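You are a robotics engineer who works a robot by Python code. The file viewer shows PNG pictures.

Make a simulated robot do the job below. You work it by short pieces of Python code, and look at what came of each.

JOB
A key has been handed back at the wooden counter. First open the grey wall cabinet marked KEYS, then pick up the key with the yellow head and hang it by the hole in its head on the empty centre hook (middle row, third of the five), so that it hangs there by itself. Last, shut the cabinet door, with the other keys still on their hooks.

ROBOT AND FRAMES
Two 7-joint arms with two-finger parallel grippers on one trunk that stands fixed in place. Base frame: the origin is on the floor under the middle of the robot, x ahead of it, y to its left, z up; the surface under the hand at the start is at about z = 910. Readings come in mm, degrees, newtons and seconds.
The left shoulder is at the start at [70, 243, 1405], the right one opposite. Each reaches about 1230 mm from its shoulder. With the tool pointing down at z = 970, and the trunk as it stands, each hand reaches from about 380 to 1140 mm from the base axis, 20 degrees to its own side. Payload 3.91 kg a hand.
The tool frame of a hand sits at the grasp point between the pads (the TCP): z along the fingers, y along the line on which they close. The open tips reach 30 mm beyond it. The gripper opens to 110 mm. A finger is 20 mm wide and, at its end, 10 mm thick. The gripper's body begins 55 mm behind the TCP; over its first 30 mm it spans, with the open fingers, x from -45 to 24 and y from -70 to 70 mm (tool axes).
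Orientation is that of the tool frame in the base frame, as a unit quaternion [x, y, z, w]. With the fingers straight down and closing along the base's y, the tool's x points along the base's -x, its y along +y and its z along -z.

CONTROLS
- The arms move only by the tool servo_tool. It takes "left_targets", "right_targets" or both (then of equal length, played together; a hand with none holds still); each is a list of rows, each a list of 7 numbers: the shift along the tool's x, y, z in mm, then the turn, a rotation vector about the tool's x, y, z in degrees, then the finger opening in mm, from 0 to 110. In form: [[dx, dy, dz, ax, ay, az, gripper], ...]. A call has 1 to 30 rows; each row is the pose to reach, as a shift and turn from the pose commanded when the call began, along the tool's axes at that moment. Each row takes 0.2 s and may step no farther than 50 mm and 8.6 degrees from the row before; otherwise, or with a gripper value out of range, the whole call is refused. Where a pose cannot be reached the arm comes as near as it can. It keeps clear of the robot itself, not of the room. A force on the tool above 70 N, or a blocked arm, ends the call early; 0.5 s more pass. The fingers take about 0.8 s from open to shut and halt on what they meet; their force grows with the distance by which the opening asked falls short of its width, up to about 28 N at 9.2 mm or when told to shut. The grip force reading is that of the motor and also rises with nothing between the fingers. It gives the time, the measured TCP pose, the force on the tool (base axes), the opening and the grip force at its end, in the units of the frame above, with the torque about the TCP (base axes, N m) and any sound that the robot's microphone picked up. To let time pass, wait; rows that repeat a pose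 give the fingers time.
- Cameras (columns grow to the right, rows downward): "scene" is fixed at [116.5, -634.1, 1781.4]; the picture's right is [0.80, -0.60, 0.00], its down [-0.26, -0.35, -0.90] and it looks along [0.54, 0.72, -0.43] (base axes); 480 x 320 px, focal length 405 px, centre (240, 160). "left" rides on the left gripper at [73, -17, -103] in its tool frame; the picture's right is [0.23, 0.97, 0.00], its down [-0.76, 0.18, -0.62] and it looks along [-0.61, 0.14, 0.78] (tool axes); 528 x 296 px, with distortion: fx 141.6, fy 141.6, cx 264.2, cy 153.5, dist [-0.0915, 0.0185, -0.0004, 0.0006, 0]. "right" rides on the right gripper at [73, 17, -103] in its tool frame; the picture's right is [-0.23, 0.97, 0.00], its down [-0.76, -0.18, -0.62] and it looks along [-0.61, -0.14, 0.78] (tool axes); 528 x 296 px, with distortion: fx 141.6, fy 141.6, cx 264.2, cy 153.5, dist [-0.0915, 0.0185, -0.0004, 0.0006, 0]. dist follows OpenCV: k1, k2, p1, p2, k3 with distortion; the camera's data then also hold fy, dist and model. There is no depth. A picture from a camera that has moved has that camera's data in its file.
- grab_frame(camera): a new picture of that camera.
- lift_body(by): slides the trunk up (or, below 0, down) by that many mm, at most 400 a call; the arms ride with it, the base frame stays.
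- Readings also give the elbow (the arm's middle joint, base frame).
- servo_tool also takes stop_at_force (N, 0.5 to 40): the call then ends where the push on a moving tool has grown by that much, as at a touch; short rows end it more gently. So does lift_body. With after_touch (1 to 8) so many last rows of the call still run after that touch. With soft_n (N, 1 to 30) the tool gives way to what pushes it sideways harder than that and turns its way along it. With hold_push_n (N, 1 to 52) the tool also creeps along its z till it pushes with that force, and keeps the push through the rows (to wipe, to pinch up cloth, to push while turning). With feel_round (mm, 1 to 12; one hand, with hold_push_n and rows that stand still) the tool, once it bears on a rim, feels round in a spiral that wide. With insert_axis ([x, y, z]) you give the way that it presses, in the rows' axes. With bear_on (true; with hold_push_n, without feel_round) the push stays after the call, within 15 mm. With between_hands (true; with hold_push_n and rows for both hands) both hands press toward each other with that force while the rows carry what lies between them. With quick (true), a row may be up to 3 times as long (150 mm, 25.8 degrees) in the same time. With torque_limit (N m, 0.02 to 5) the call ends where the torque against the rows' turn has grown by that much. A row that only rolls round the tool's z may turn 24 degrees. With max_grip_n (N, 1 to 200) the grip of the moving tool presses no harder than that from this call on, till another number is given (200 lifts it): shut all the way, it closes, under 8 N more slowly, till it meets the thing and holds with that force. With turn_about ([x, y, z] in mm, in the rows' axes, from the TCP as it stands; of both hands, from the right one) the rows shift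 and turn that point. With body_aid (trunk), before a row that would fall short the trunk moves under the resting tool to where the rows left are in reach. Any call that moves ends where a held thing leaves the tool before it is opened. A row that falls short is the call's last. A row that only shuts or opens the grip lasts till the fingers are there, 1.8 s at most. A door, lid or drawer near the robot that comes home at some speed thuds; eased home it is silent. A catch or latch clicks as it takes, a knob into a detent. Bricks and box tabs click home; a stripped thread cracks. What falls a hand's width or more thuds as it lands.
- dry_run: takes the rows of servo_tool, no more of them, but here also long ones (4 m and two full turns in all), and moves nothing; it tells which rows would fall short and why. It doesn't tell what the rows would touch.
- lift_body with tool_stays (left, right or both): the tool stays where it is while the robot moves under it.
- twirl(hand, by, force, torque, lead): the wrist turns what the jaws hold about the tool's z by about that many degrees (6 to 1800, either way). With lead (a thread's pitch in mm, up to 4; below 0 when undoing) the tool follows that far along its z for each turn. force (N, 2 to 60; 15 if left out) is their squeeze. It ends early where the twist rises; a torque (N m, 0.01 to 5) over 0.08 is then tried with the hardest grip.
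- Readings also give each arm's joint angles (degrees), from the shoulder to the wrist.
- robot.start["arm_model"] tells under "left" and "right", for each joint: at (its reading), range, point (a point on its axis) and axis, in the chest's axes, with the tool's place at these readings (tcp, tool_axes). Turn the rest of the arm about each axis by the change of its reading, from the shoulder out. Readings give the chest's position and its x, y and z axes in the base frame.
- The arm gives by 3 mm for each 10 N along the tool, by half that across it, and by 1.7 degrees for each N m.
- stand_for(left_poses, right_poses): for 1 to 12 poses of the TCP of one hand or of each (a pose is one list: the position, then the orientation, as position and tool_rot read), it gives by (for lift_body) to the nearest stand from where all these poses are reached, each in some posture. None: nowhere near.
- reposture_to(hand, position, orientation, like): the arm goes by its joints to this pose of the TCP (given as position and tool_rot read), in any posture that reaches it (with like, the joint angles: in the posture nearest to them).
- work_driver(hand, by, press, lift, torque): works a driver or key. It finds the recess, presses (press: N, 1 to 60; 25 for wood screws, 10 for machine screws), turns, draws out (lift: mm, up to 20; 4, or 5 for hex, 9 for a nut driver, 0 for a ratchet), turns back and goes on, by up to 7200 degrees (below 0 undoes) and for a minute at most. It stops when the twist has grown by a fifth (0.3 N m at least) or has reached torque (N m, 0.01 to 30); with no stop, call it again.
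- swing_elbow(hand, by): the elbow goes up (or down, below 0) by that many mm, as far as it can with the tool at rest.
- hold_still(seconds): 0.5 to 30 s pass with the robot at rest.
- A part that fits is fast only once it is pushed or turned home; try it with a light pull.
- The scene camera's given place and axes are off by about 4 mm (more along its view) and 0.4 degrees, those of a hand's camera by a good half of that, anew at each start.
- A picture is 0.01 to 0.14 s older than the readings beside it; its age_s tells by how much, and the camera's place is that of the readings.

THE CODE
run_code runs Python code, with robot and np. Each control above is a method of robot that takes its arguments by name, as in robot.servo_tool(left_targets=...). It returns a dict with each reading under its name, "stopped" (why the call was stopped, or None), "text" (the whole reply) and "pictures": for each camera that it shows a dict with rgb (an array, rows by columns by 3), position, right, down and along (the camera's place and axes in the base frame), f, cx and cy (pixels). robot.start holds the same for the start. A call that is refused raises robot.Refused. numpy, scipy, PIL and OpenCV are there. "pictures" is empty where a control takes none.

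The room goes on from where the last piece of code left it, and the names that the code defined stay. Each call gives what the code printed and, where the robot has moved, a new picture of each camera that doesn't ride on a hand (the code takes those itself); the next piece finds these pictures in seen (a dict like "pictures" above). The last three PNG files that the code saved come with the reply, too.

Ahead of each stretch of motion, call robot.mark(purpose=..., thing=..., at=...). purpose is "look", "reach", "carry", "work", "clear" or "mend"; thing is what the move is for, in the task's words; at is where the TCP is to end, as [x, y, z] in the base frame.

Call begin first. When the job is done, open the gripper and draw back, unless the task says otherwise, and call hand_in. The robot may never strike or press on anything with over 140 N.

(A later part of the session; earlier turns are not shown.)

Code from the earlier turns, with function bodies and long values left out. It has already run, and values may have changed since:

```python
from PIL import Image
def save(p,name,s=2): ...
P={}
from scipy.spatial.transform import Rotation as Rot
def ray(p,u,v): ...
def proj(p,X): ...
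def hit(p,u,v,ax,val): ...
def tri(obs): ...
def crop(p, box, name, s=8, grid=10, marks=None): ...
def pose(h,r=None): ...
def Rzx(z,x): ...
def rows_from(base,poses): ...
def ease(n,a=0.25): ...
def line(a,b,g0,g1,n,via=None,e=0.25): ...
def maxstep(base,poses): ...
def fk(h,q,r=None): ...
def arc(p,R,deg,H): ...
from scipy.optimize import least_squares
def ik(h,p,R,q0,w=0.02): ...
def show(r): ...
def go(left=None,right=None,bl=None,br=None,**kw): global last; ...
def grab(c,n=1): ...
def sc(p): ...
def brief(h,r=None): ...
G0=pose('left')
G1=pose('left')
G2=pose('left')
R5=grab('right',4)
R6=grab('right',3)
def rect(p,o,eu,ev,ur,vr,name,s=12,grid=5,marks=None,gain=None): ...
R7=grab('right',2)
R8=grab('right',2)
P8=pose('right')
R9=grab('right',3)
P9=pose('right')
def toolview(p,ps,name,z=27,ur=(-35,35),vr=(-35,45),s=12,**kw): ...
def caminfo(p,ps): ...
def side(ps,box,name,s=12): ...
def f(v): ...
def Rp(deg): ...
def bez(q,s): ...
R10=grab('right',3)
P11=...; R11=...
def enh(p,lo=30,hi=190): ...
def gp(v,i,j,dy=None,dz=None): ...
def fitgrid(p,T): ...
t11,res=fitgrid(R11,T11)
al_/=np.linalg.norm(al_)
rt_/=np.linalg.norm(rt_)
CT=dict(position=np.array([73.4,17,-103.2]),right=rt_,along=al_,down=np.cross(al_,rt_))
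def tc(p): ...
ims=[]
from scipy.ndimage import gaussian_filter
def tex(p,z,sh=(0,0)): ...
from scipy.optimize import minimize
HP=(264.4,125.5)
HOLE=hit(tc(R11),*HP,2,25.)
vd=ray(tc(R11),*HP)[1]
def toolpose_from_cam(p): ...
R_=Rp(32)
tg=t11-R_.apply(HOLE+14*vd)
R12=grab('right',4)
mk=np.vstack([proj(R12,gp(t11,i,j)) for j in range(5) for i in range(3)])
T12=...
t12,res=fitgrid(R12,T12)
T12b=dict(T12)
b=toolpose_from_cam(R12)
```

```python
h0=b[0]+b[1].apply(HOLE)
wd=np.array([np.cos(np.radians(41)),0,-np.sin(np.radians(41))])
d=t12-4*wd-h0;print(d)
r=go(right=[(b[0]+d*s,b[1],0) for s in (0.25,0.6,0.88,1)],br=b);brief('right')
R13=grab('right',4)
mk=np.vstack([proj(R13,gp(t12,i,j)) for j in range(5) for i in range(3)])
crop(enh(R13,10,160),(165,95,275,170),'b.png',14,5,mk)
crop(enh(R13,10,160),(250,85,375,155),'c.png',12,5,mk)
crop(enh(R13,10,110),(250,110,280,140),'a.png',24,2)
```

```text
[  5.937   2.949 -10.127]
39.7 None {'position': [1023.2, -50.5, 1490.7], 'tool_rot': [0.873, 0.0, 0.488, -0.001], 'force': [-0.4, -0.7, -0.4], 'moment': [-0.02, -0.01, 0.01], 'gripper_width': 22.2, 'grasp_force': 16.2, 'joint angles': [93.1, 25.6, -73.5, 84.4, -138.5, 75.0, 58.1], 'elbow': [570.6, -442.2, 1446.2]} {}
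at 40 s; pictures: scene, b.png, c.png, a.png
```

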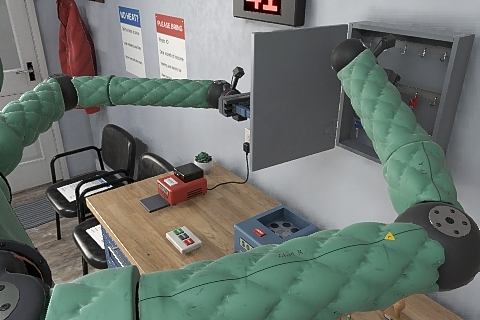

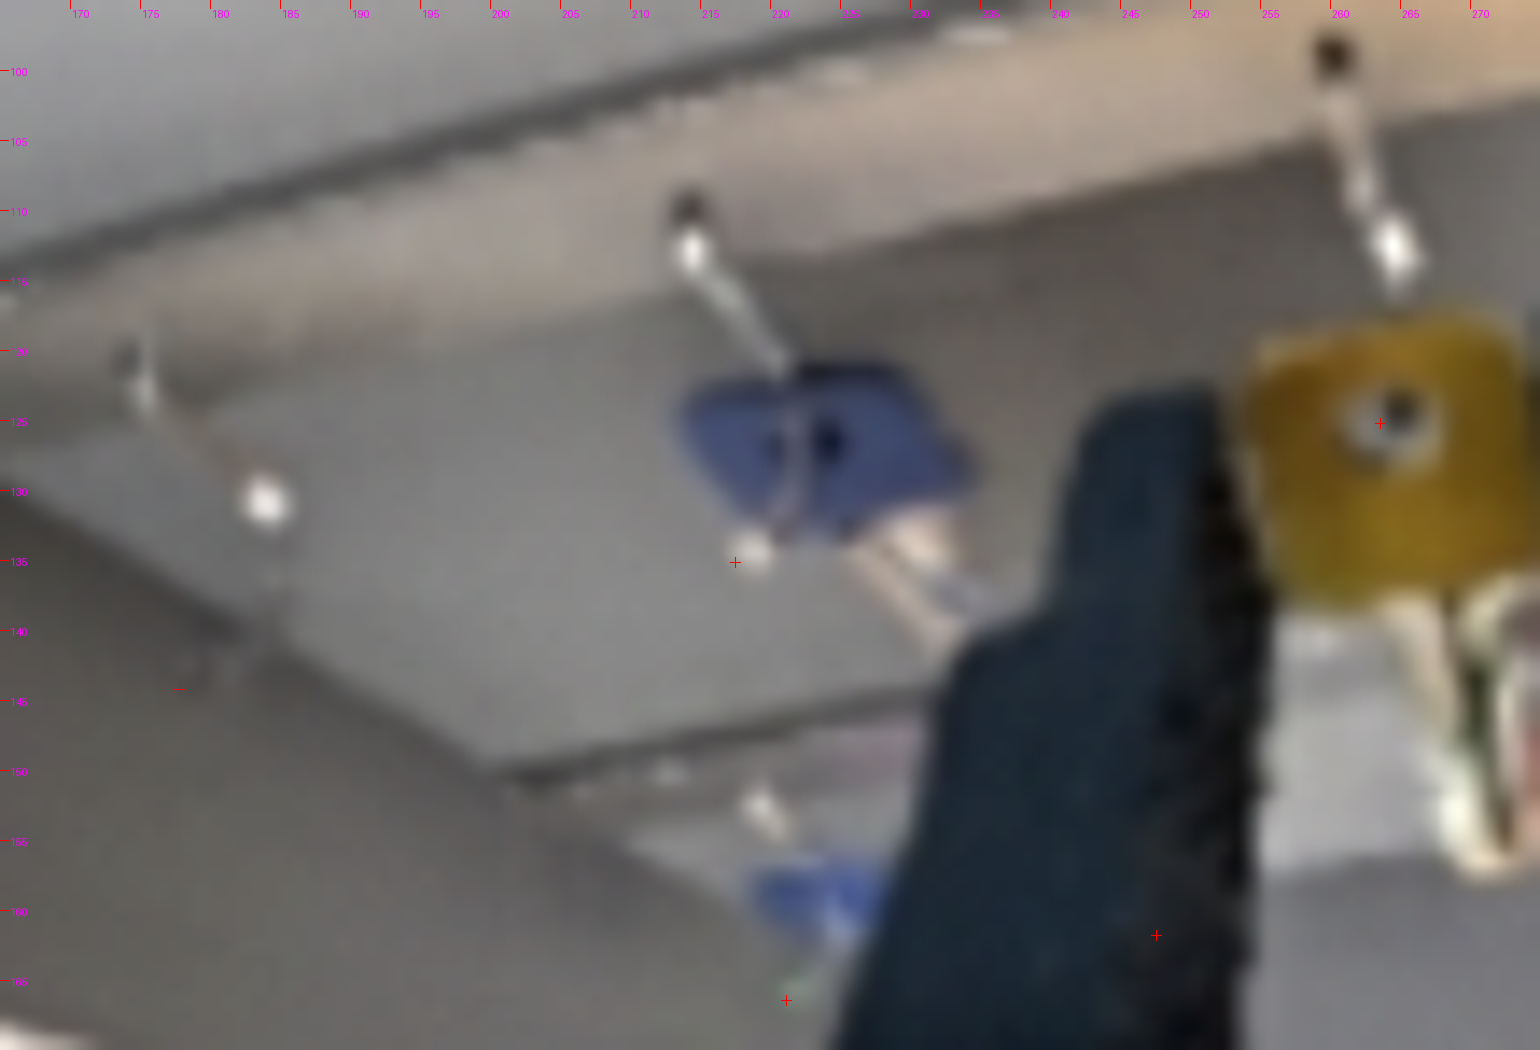

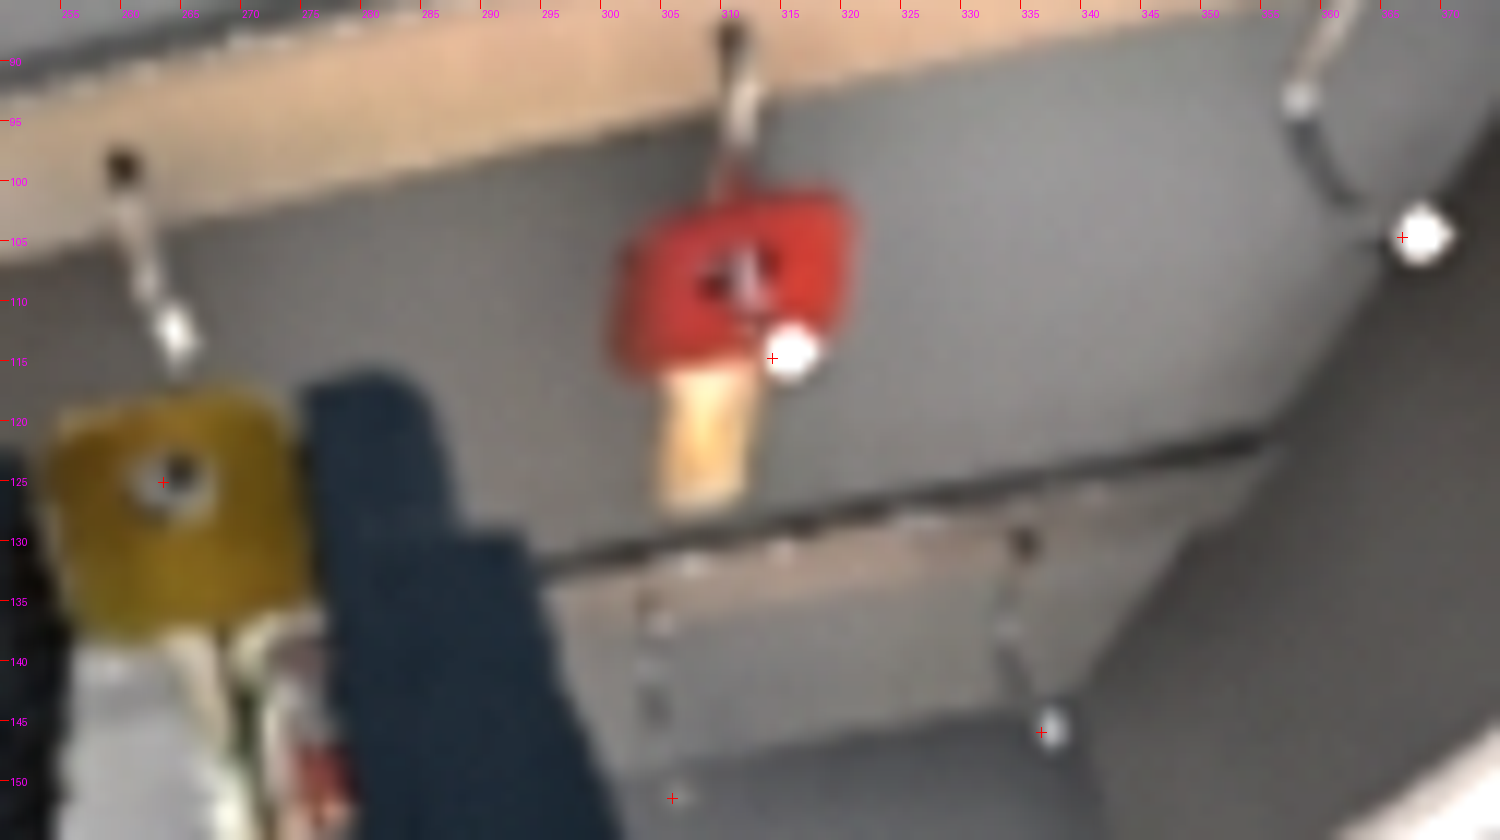

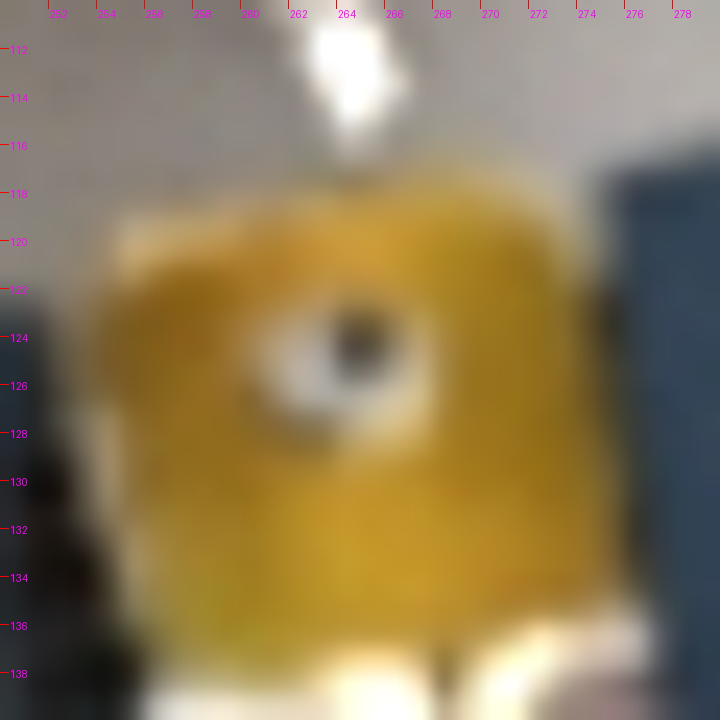

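```python
T13={(1,0):(179.2,143.0),(1,1):(218.7,134.3),(1,2):(265.0,124.4),(1,3):(315.8,114.2),(1,4):(368.3,104.4),(2,4):(337.5,145.7)}
t13,res=fitgrid(R13,T13);b=toolpose_from_cam(R13);h0=b[0]+b[1].apply(HOLE);d0=t13-h0;print(t13,res,d0)
if abs(d0[1])<1.5 and np.linalg.norm(np.cross(d0,wd))<2:
    offs=[d0-2.2*wd,d0,d0+2.5*wd,d0+5*wd,d0+7.5*wd,d0+9.5*wd]
    r=go(right=[(b[0]+o,b[1],0) for o in offs],br=b,stop_at_force=3);brief('right')
    R14=grab('right',4)
    mk=np.vstack([proj(R14,gp(t13,i,j)) for j in range(5) for i in range(3)])
    crop(enh(R14,10,160),(160,95,275,170),'b.png',13,5,mk)
    crop(enh(R14,10,160),(250,85,385,155),'c.png',11,5,mk)
    side([enh(R13,10,110),enh(R14,10,110)],(248,105,282,162),'a.png',16)
```

```text
[1053.977  -52.615 1481.673] [[-0.108  0.523]
 [ 0.22   0.129]
 [ 0.035  0.026]
 [-0.037 -0.12 ]
 [-0.167 -0.35 ]
 [ 0.118 -0.185]] [ 3.324 -0.353 -3.604]
41.2 None {'position': [1035.2, -50.6, 1481.2], 'tool_rot': [0.873, 0.0, 0.488, -0.001], 'force': [0.2, -0.2, -0.4], 'moment': [0.01, 0.0, -0.03], 'gripper_width': 22.2, 'grasp_force': 16.3, 'joint angles': [92.5, 25.2, -73.7, 83.1, -139.0, 73.8, 57.7], 'elbow': [576.3, -442.0, 1440.1]} {}
at 41 s; pictures: scene, b.png, c.png, a.png
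```

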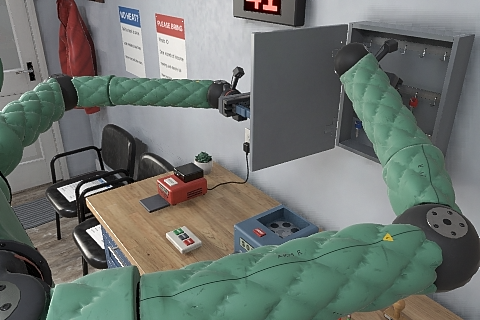

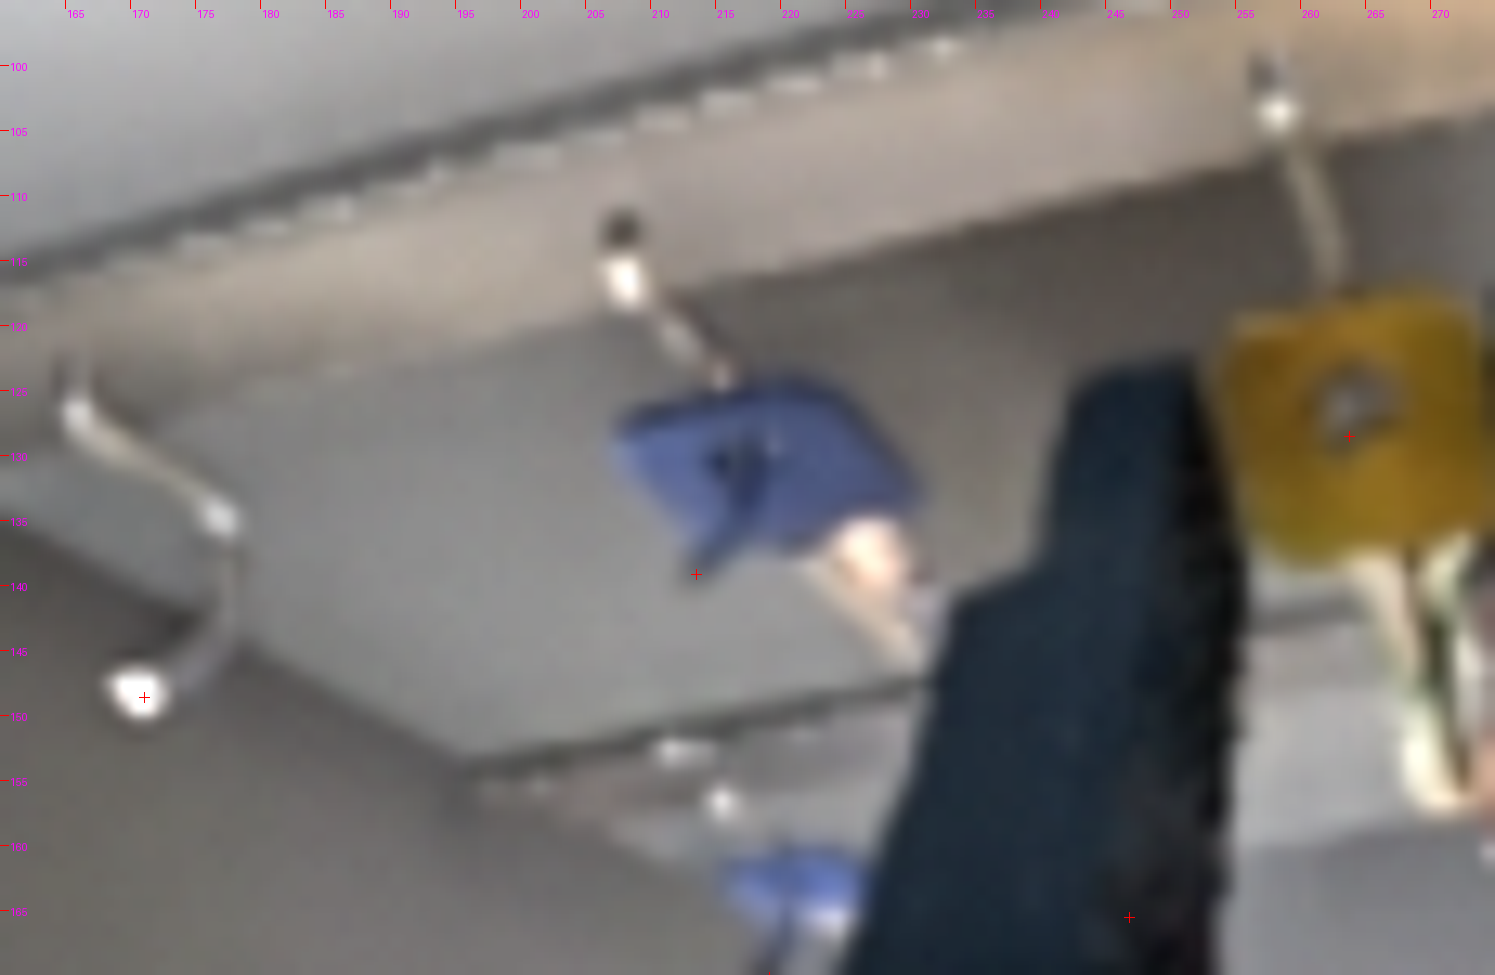

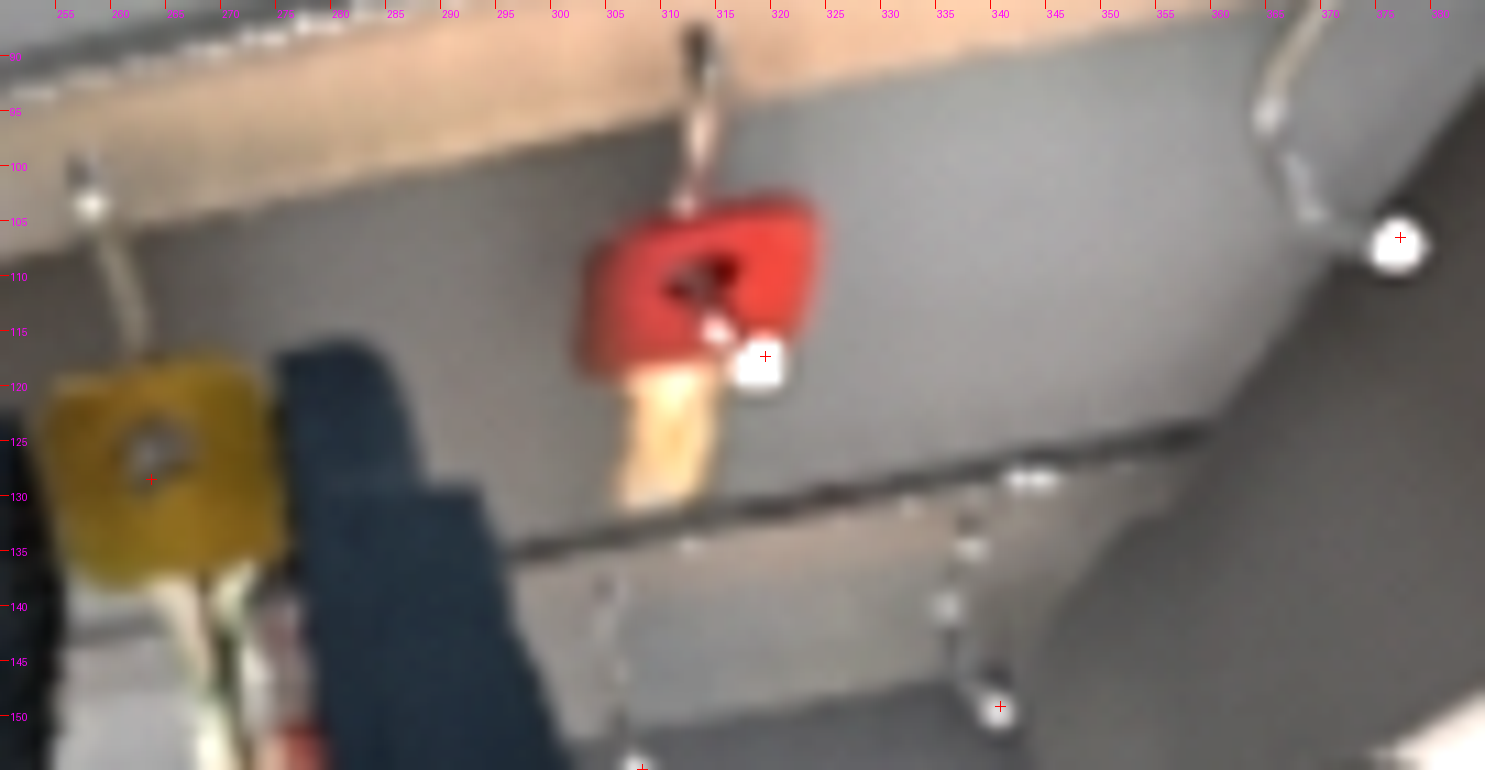

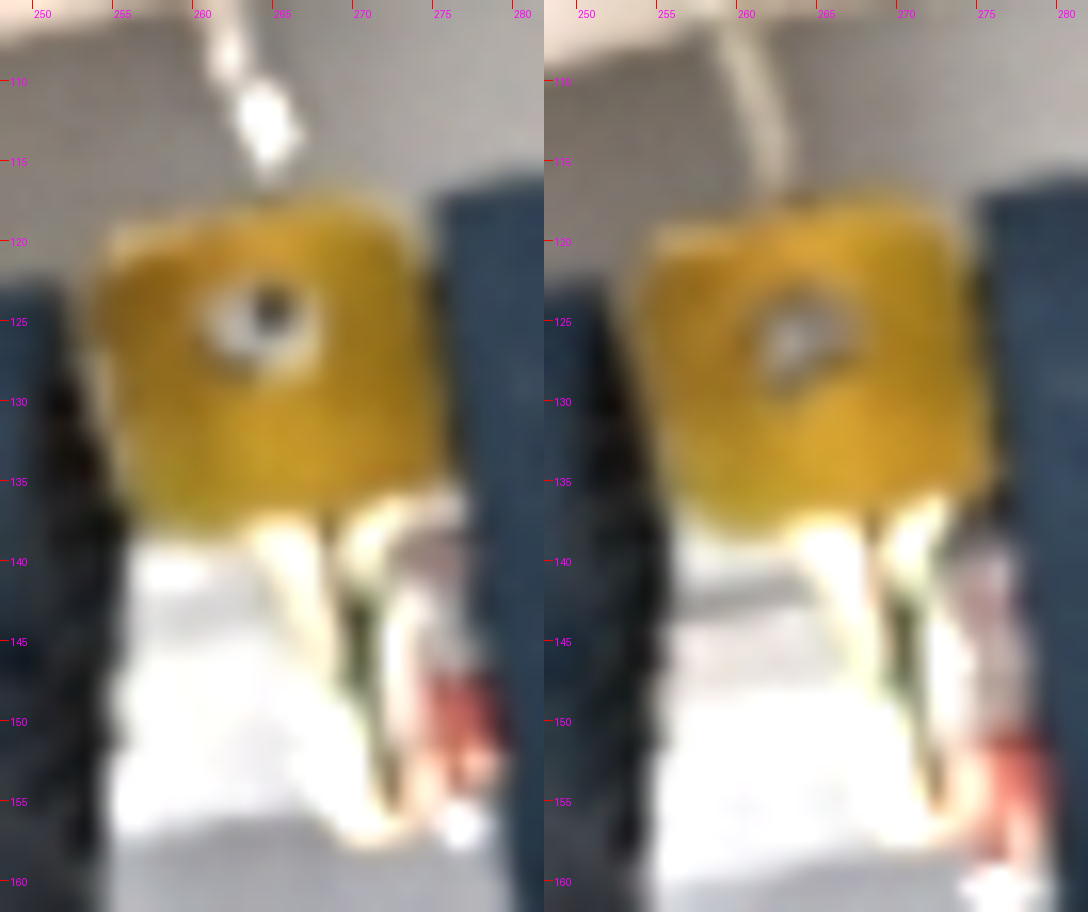

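```python
T14={(1,0):(170.6,148.1),(1,1):(213.2,139.2),(1,3):(319.0,117.9),(1,4):(376.8,107.0),(2,4):(340.6,149.5)}
t14,res=fitgrid(R14,T14);b=toolpose_from_cam(R14);h0=b[0]+b[1].apply(HOLE);e0=h0-t14;print(t14,res,e0)
HT=np.array([6,0.3,28.])   # hole in the true tool frame
ht0=b[0]+b[1].apply(HT)
way=[((8.6,0,-7.4),1.5),((9.8,0,-8.0),4.5),((10.6,0,-8.3),8.5),((11.3,0,-8.5),12.5),((11.9,0,-8.6),16.5),((12.3,0,-8.8),19.5),((12.5,0,-9.0),21)]
Q=[]
for o,a in way:
    R_=Rot.from_euler('y',-a,degrees=True)*b[1]
    Q.append((ht0+np.array(o)-e0-R_.apply(HT),R_,0))
t=robot.dry_run(right_targets=rows_from(b,Q))['text'];print(t)
if t.startswith('every') and abs(e0[1])<1.6 and 5<e0[0]<9.5:
    r=go(right=Q,br=b,stop_at_force=3);brief('right')
    R15=grab('right',4);save(R15,'b.png',2)
    mk=np.vstack([proj(R15,gp(t14,i,j)) for j in range(5) for i in range(3)])
    crop(enh(R15,10,160),(155,80,395,170),'c.png',6,5,mk)
    side([enh(R14,10,110),enh(R15,10,110)],(248,105,282,162),'a.png',16)
```

```text
[1053.953  -52.079 1481.618] [[ 0.158  0.692]
 [-0.048  0.157]
 [ 0.039 -0.323]
 [-0.126 -0.28 ]
 [ 0.032 -0.196]] [ 7.158 -0.701 -6.419]
every row is in reach
42.5 stopped in row 4 (right hand): the force on the tool changed by as much as was asked; the commanded pose now lies on the row's line, as far along as the tool got {'position': [1035.7, -49.5, 1475.0], 'tool_rot': [0.849, 0.002, 0.529, 0.002], 'force': [0.9, 0.8, 2.3], 'moment': [-0.01, -0.07, 0.0], 'gripper_width': 22.2, 'grasp_force': 16.4, 'joint angles': [91.3, 25.9, -74.6, 85.0, -145.3, 71.2, 60.7], 'elbow': [572.4, -446.0, 1430.8]} {}
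at 43 s; pictures: scene, b.png, c.png, a.png
```

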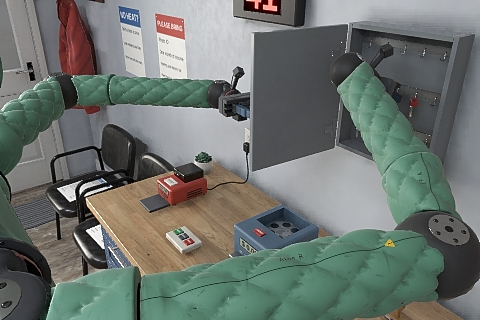

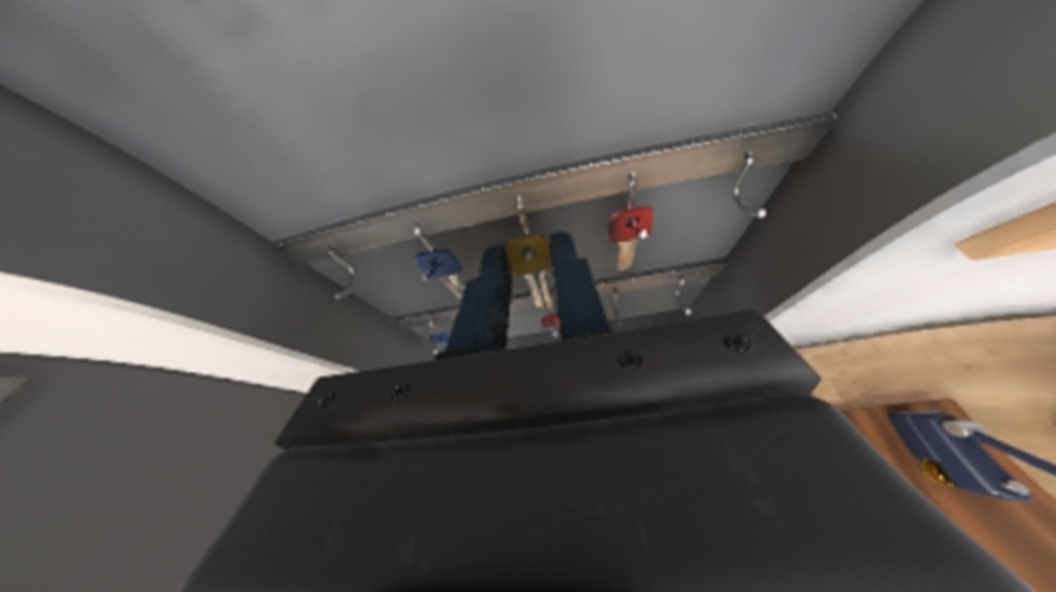

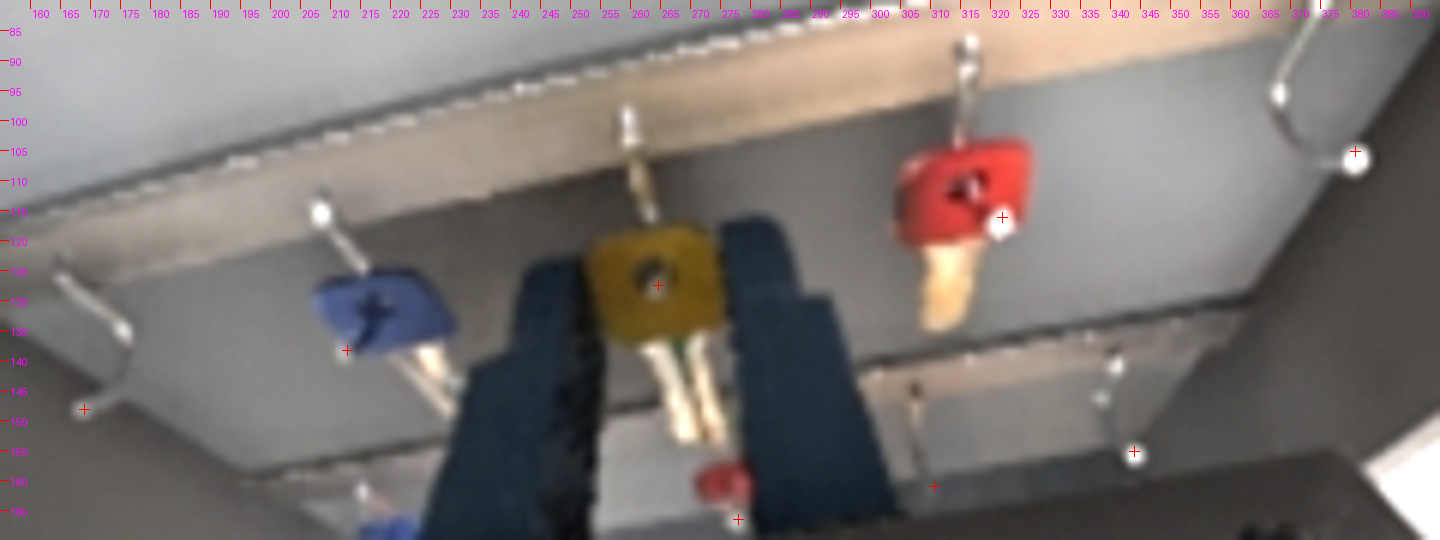

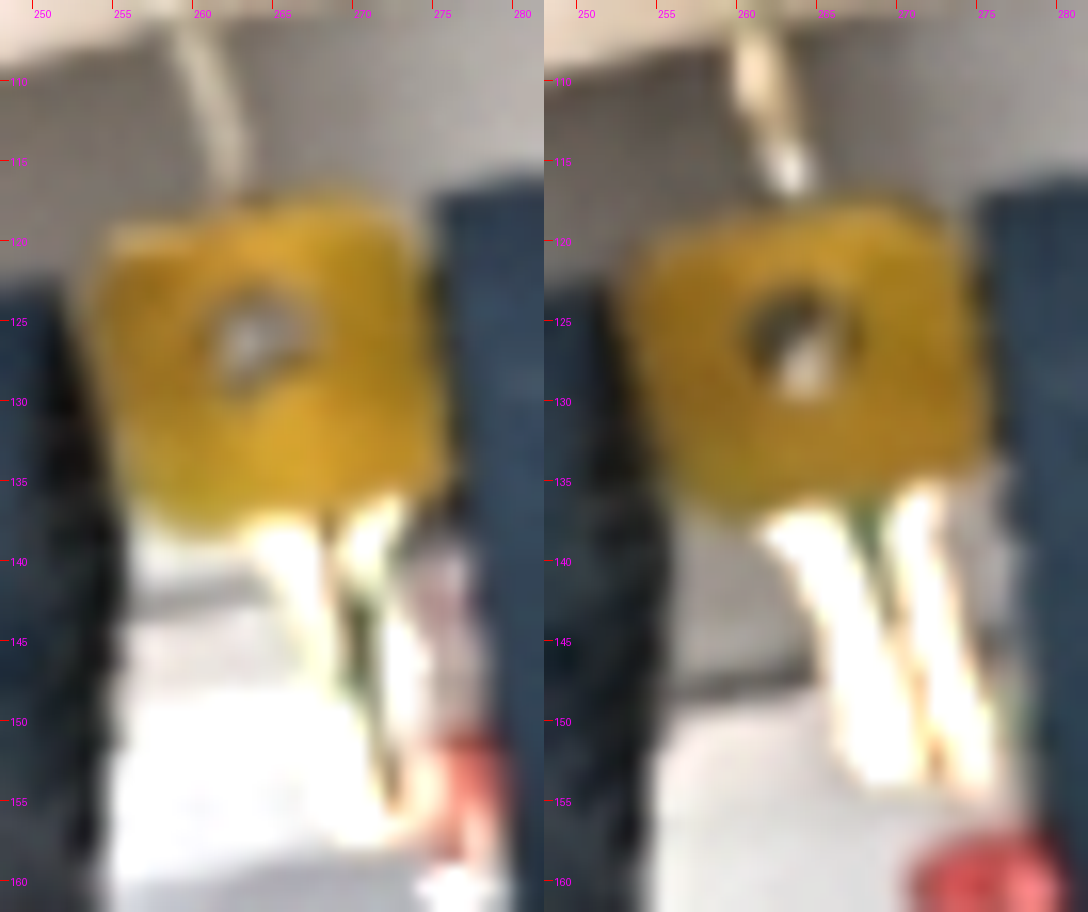

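```python
T15={(1,0):(168.7,148.2),(1,1):(212.3,138.4),(1,3):(321.6,117.0),(1,4):(380.9,106.4),(2,4):(344.1,155.7),(2,2):(278,166.7)}
t15,res=fitgrid(R15,T15);b=toolpose_from_cam(R15);h0=b[0]+b[1].apply(hit(tc(R15),264.2,126.1,2,24.5));e0=h0-t15;print(t15,res,e0,proj(R15,t15))
print('pitch',np.degrees(np.arcsin(-b[1].apply([0,0,1])[2])))
# neighbours' hole positions relative to their hook tips
def rel(p,t):
    q=dict(p);q['position']=p['position']-t;return q
print('red',tri([(rel(R11,t11),294.3,69.0),(rel(R12,t12),306.5,109.5),(rel(R15,t15),315.8,111)]))
print('blue',tri([(rel(R11,t11),227.3,86.0),(rel(R12,t12),223.5,126.6),(rel(R15,t15),216.6,131.3)]))
prof=np.array([[0,0,0],[4.5,0,-3.9],[9,0,-7.8],[14,0,-8.2],[20.5,0,-7],[21.5,0,10]])
crop(enh(R15,10,140),(200,90,335,165),'a.png',11,5,np.vstack([proj(R15,gp(t15,1,j)+prof) for j in (1,2,3)]))
```

```text
[1053.505  -51.691 1481.621] [[-0.014  0.442]
 [ 0.249  0.538]
 [ 0.214 -0.299]
 [-0.253 -0.622]
 [-0.092 -0.089]
 [-0.183  0.219]] [ 9.015  1.083 -9.082] [[264.37  128.043]]
pitch 26.099864592231135
red (array([ 14.24 , -51.738,  -8.685]), [array([-0.132,  0.082]), array([-0.097, -0.155]), array([0.326, 0.113])])
blue (array([ 16.579,  53.32 , -10.592]), [array([-0.089, -0.067]), array([-0.442,  0.214]), array([ 0.703, -0.11 ])])
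at 43 s; pictures: a.png
```

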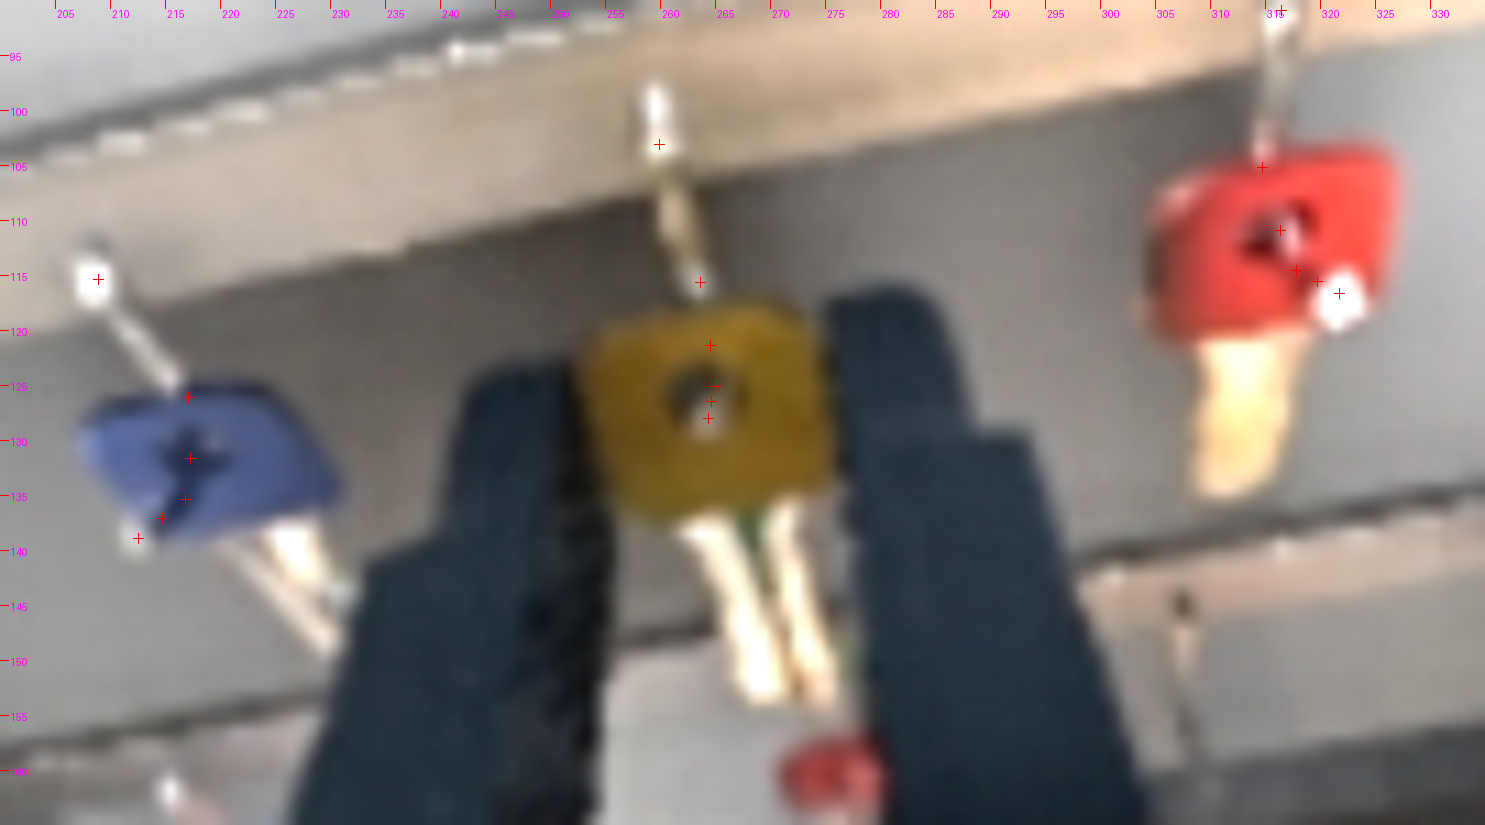

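```python
Q=[(b[0]+np.array(o),b[1],0) for o in [(1.5,-0.4,0.6),(3,-0.7,0.8),(4.2,-0.8,0.8)]]
r=go(right=Q,br=b,stop_at_force=4);brief('right')
R16=grab('right',4)
crop(enh(R16,10,140),(200,90,335,165),'a.png',11,5)
```

```text
43.4 None {'position': [1040.1, -51.0, 1476.4], 'tool_rot': [0.849, 0.001, 0.528, 0.003], 'force': [0.1, -0.3, 0.4], 'moment': [0.01, 0.03, 0.01], 'gripper_width': 22.2, 'grasp_force': 16.2, 'joint angles': [91.4, 25.7, -74.5, 84.4, -145.1, 70.9, 60.3], 'elbow': [568.5, -445.1, 1433.3]} {}
at 43 s; pictures: scene, a.png
```

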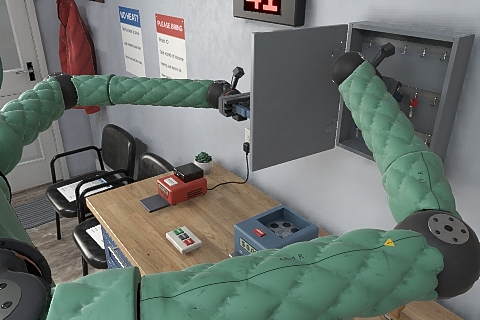

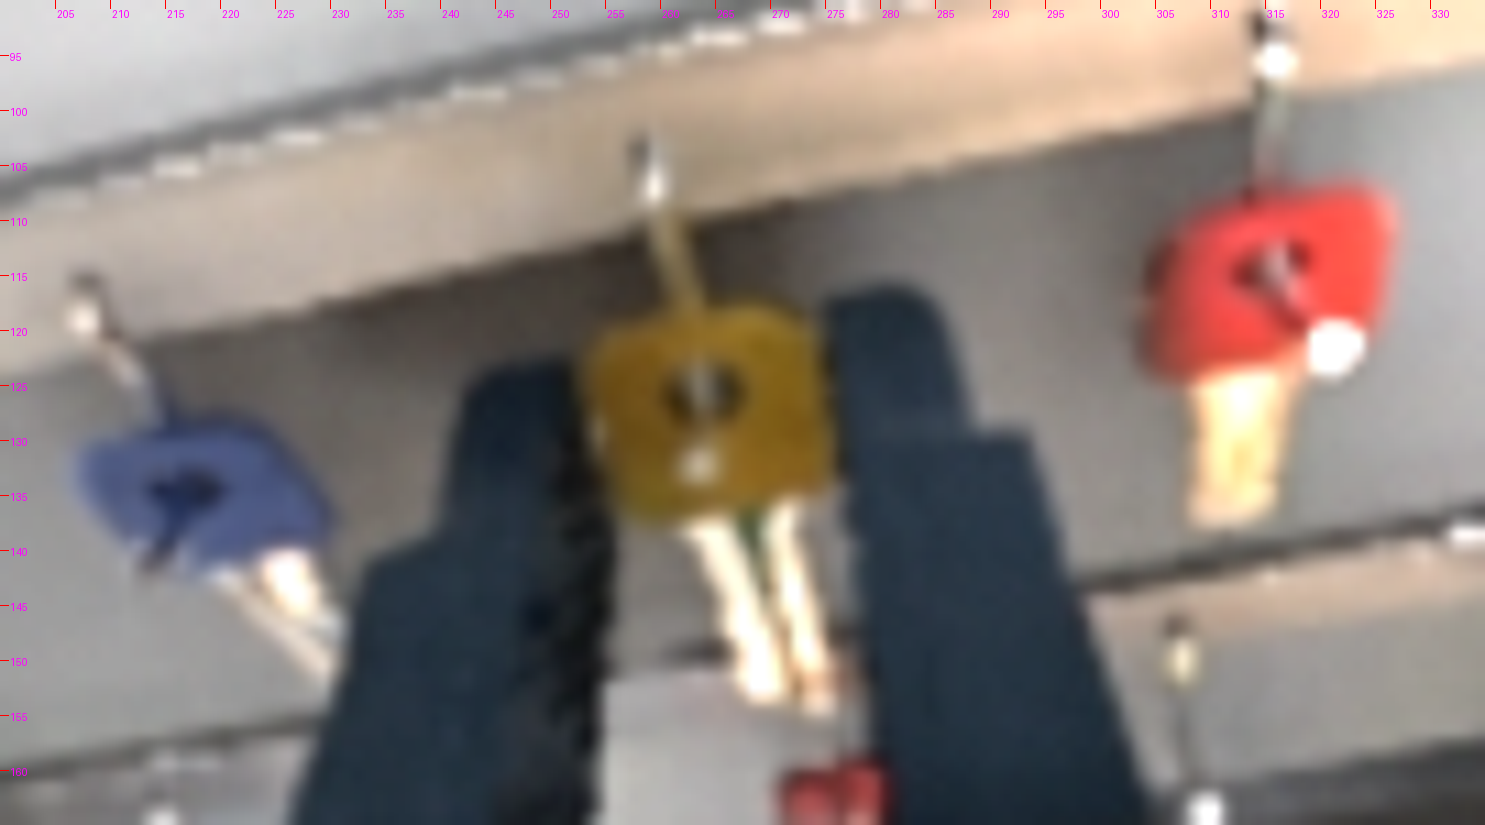

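```python
b=pose('right')
robot.mark(purpose='clear',thing='key with the yellow head',at=list(b[0]+b[1].apply([0,0,-75])))
r=robot.servo_tool(right_targets=[[0,0,0,0,0,0,35]]+[[0,0,-z,0,0,0,35] for z in (3,11,26,46,64,75)]);last=r;show(r)
R17=grab('right',3);crop(enh(R17,10,170),(170,50,360,170),'a.png',8,10)
```

```text
clock: 46.2
left_position: [762.7, 163.6, 1426.3]
left_tool_rot: [0.474, -0.519, 0.478, 0.526]
left_force: [-2.1, 0.5, 2.6]
left_moment: [-0.29, -0.09, 0.01]
left_gripper_width: 34.5
left_grasp_force: 28.2
left_joint angles: [93.6, 57.8, -92.2, 103.4, 2.4, 49.8, -90.3]
left_elbow: [389.8, 683.1, 1425.1]
right_position: [972.6, -51.2, 1509.6]
right_tool_rot: [0.849, 0.001, 0.529, 0.001]
right_force: [-0.5, 0.2, -0.2]
right_moment: [-0.01, -0.01, -0.01]
right_gripper_width: 35.2
right_grasp_force: 0.0
right_joint angles: [92.6, 28.8, -72.7, 93.9, -143.8, 77.8, 62.5]
right_elbow: [560.1, -472.1, 1443.3]
right joints allow a turn about the tool's z of: [130.0, -270.0]
trunk travel left (down, up): [-852.0, 88.0]
chest position: [13.9, 2.6, 1408.9]
chest axes: [[0.9999, 0.0, -0.0101], [0.0, 1.0, -0.002], [0.0101, 0.002, 0.9999]]
at 46 s; pictures: scene, a.png
```

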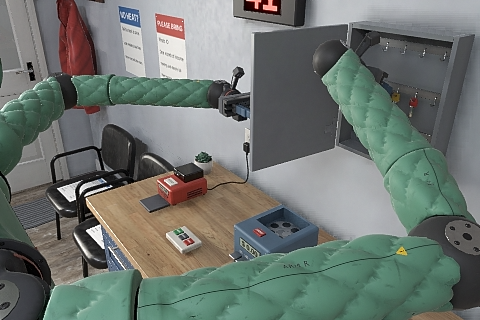

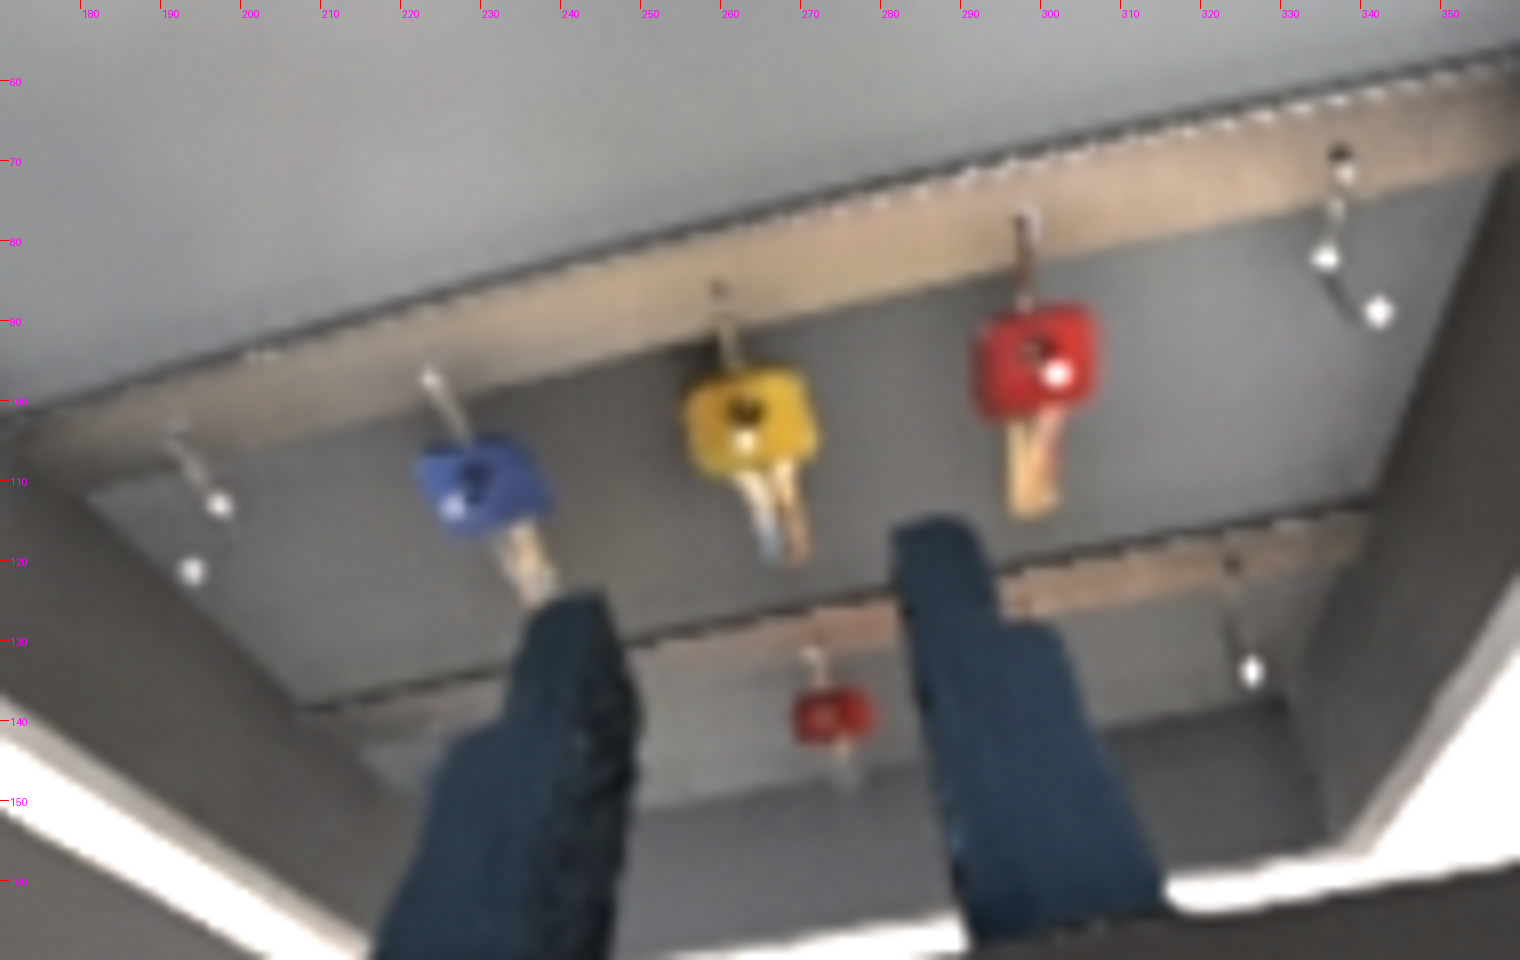

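```python
tgt=np.array([740,-400,1310.])
Rr=line(pose('right'),(tgt,Rp(42)),35,80,14,via=[[820,-130,1470]])
print(maxstep(pose('right'),Rr))
t=robot.dry_run(right_targets=rows_from(pose('right'),Rr))['text'];print(t)
q,e=ik('right',tgt,Rp(42),last['right_joint angles']);print(q,[x.round(0) for x in fk('right',q)[2]])
if t.startswith('every') and maxstep(pose('right'),Rr)[0]<49.5:
    robot.mark(purpose='clear',thing='swing of the cabinet door',at=list(tgt))
    r=go(right=Rr);show(r)
    S18=grab('scene',3);crop(S18,(320,15,480,190),'a.png',6)
```

```text
(np.float64(53.411422109983505), np.float64(1.4734966664773534))
every row is in reach
[  81.968   75.07   -77.558  124.591 -127.597   64.791   56.653] [array([  73., -153., 1410.]), array([  73., -240., 1410.]), array([ 114., -397., 1404.]), array([ 246., -753., 1394.]), array([ 378., -657., 1408.]), array([ 599., -400., 1437.]), array([ 640., -400., 1400.])]
at 46 s; pictures: scene
```

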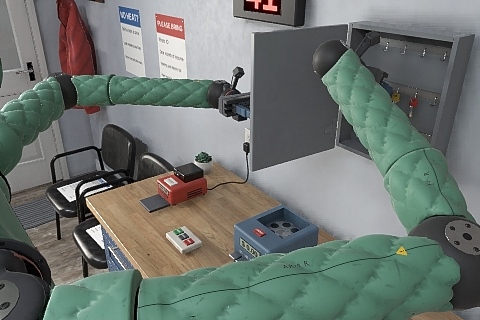

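```python
tgt=np.array([780,-385,1300.])
Rr=line(pose('right'),(tgt,Rp(42)),35,80,15,via=[[830,-150,1470]])
print(maxstep(pose('right'),Rr))
t=robot.dry_run(right_targets=rows_from(pose('right'),Rr))['text'];print(t)
if t.startswith('every') and maxstep(pose('right'),Rr)[0]<49.5:
    robot.mark(purpose='clear',thing='swing of the cabinet door',at=list(tgt))
    r=go(right=Rr);show(r)
    S18=grab('scene',3);crop(S18,(320,15,480,190),'a.png',6)
pts=np.array([G0[0][:2],G1[0][:2],G2[0][:2]])
s=least_squares(lambda v:np.linalg.norm(pts-v[:2],axis=1)-v[2],[1010,91,250]);print(s.x)
for G in (G0,G1,G2,pose('left')):
    z=G[1].apply([0,0,1]);d=G[0][:2]-s.x[:2];print(G[0],np.degrees(np.arctan2(-z[1],z[0])),np.degrees(np.arctan2(-d[0],-d[1])))
```

```text
(np.float64(45.633116740455854), np.float64(1.3752635553788697))
every row is in reach
clock: 50.4
left_position: [761.0, 163.5, 1426.3]
left_tool_rot: [0.477, -0.518, 0.479, 0.524]
left_force: [-3.7, 2.1, 3.3]
left_moment: [0.18, 0.18, 0.22]
left_gripper_width: 34.5
left_grasp_force: 28.2
left_joint angles: [93.3, 57.8, -91.8, 103.0, 2.1, 49.9, -89.9]
left_elbow: [389.9, 681.4, 1421.5]
right_position: [779.1, -384.3, 1299.5]
right_tool_rot: [0.913, 0.0, 0.409, -0.001]
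right_force: [0.0, -0.7, -0.2]
right_moment: [-0.03, 0.02, 0.01]
right_gripper_width: 78.0
right_grasp_force: 0.1
right_joint angles: [77.8, 70.6, -72.8, 121.3, -129.4, 66.4, 56.1]
right_elbow: [279.3, -741.4, 1369.9]
right joints allow a turn about the tool's z of: [120.0, -230.0]
trunk travel left (down, up): [-852.0, 88.0]
chest position: [10.6, -0.1, 1404.6]
chest axes: [[1.0, -0.0001, -0.0077], [0.0001, 1.0, 0.0002], [0.0077, -0.0002, 1.0]]
[1007.053   96.593  253.411]
[ 966.8 -153.6 1425.5] -0.0811554407876578 9.139970548999536
[ 869.6 -116.3 1427.3] 24.178188639233433 32.848125985842856
[ 762.8  164.1 1426.2] 95.61580897439616 105.44975579695071
[ 761.   163.5 1426.3] 94.92847231390256 105.21206154096593
at 50 s; pictures: scene, a.png
```

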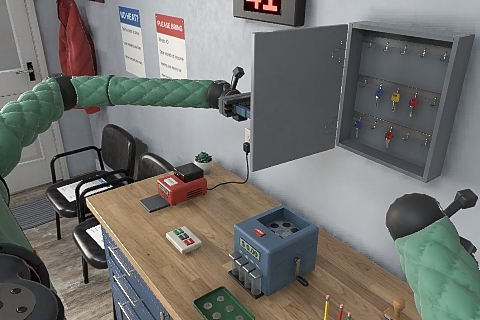

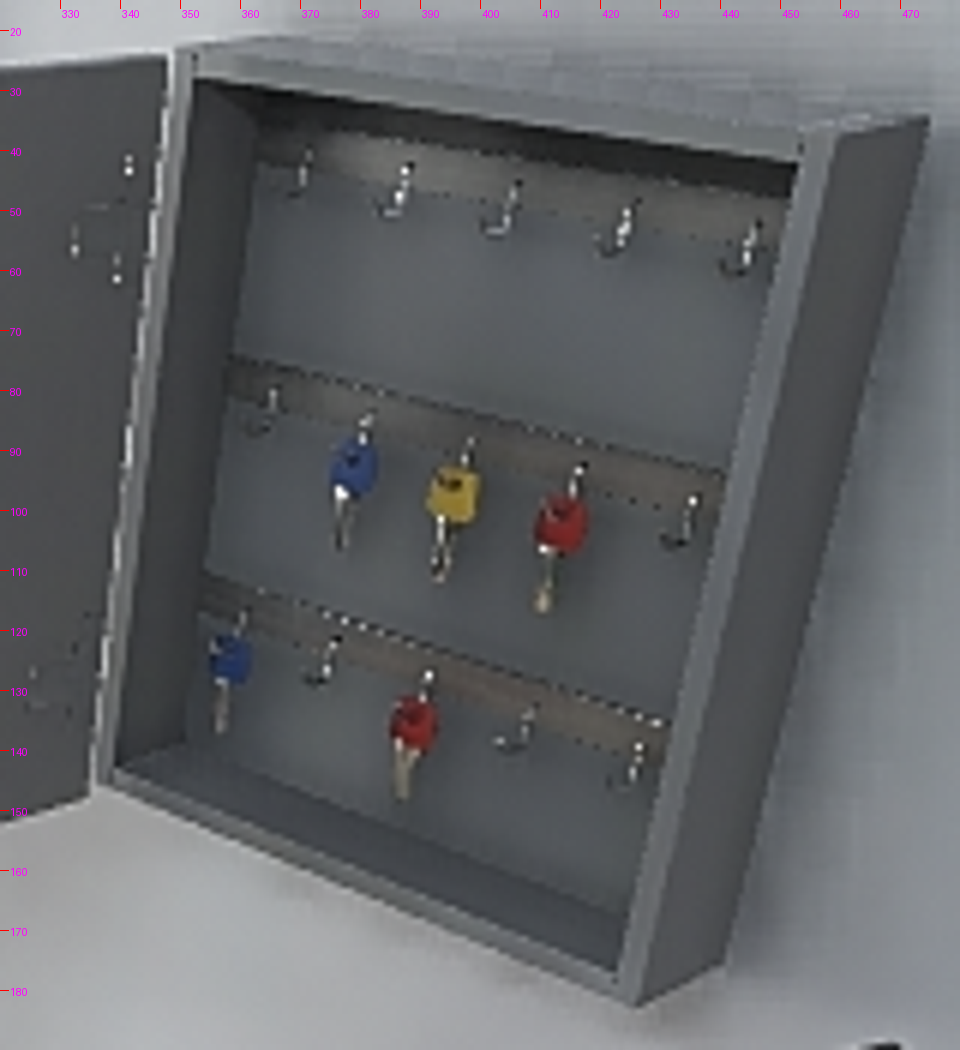

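```python
H=np.array([1007.2,96.4,0.])
b=(np.array([762.5,163.7,1426.3]),pose('left')[1])
Lr=[]
for s_ in ease(22,0.25):
    p_,R_=arc(b[0],b[1],-92*s_,H)
    Lr.append((p_+[0,0,0.8*s_],Rot.from_euler('z',-1.0*s_,degrees=True)*R_,0))
print(maxstep(b,Lr),Lr[-1][0])
t=robot.dry_run(left_targets=rows_from(b,Lr))['text'];print(t)
if t.startswith('every'):
    robot.mark(purpose='work',thing='cabinet door',at=list(G0[0]))
    r=go(left=Lr,bl=b,soft_n=6);show(r)
    save(grab('left'),'a.png',2)
```

```text
(np.float64(24.093151304371315), np.float64(5.382256297919206)) [ 948.481 -150.5   1427.1  ]
every row is in reach
clock: 55.3
left_position: [955.5, -150.3, 1425.7]
left_tool_rot: [0.703, -0.04, 0.709, 0.043]
left_force: [-0.6, -2.5, 0.5]
left_moment: [-0.02, 0.02, 0.78]
left_gripper_width: 34.6
left_grasp_force: 28.1
left_joint angles: [93.2, 15.7, -91.2, 92.2, 1.8, -69.8, -88.8]
left_elbow: [598.4, 351.3, 1435.6]
right_position: [779.8, -385.3, 1299.0]
right_tool_rot: [0.913, 0.0, 0.408, -0.001]
right_force: [0.3, -0.4, -0.5]
right_moment: [0.01, 0.04, 0.0]
right_gripper_width: 78.0
right_grasp_force: 0.0
right_joint angles: [77.9, 70.5, -72.7, 121.8, -129.6, 67.1, 56.4]
right_elbow: [283.8, -739.1, 1372.6]
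left joints allow a turn about the tool's z of: [130.0, -200.0]
trunk travel left (down, up): [-852.0, 88.0]
chest position: [13.8, -6.0, 1405.7]
chest axes: [[1.0, 0.0005, -0.01], [-0.0005, 1.0, 0.0041], [0.01, -0.0041, 0.9999]]
at 55 s; pictures: scene, a.png
```

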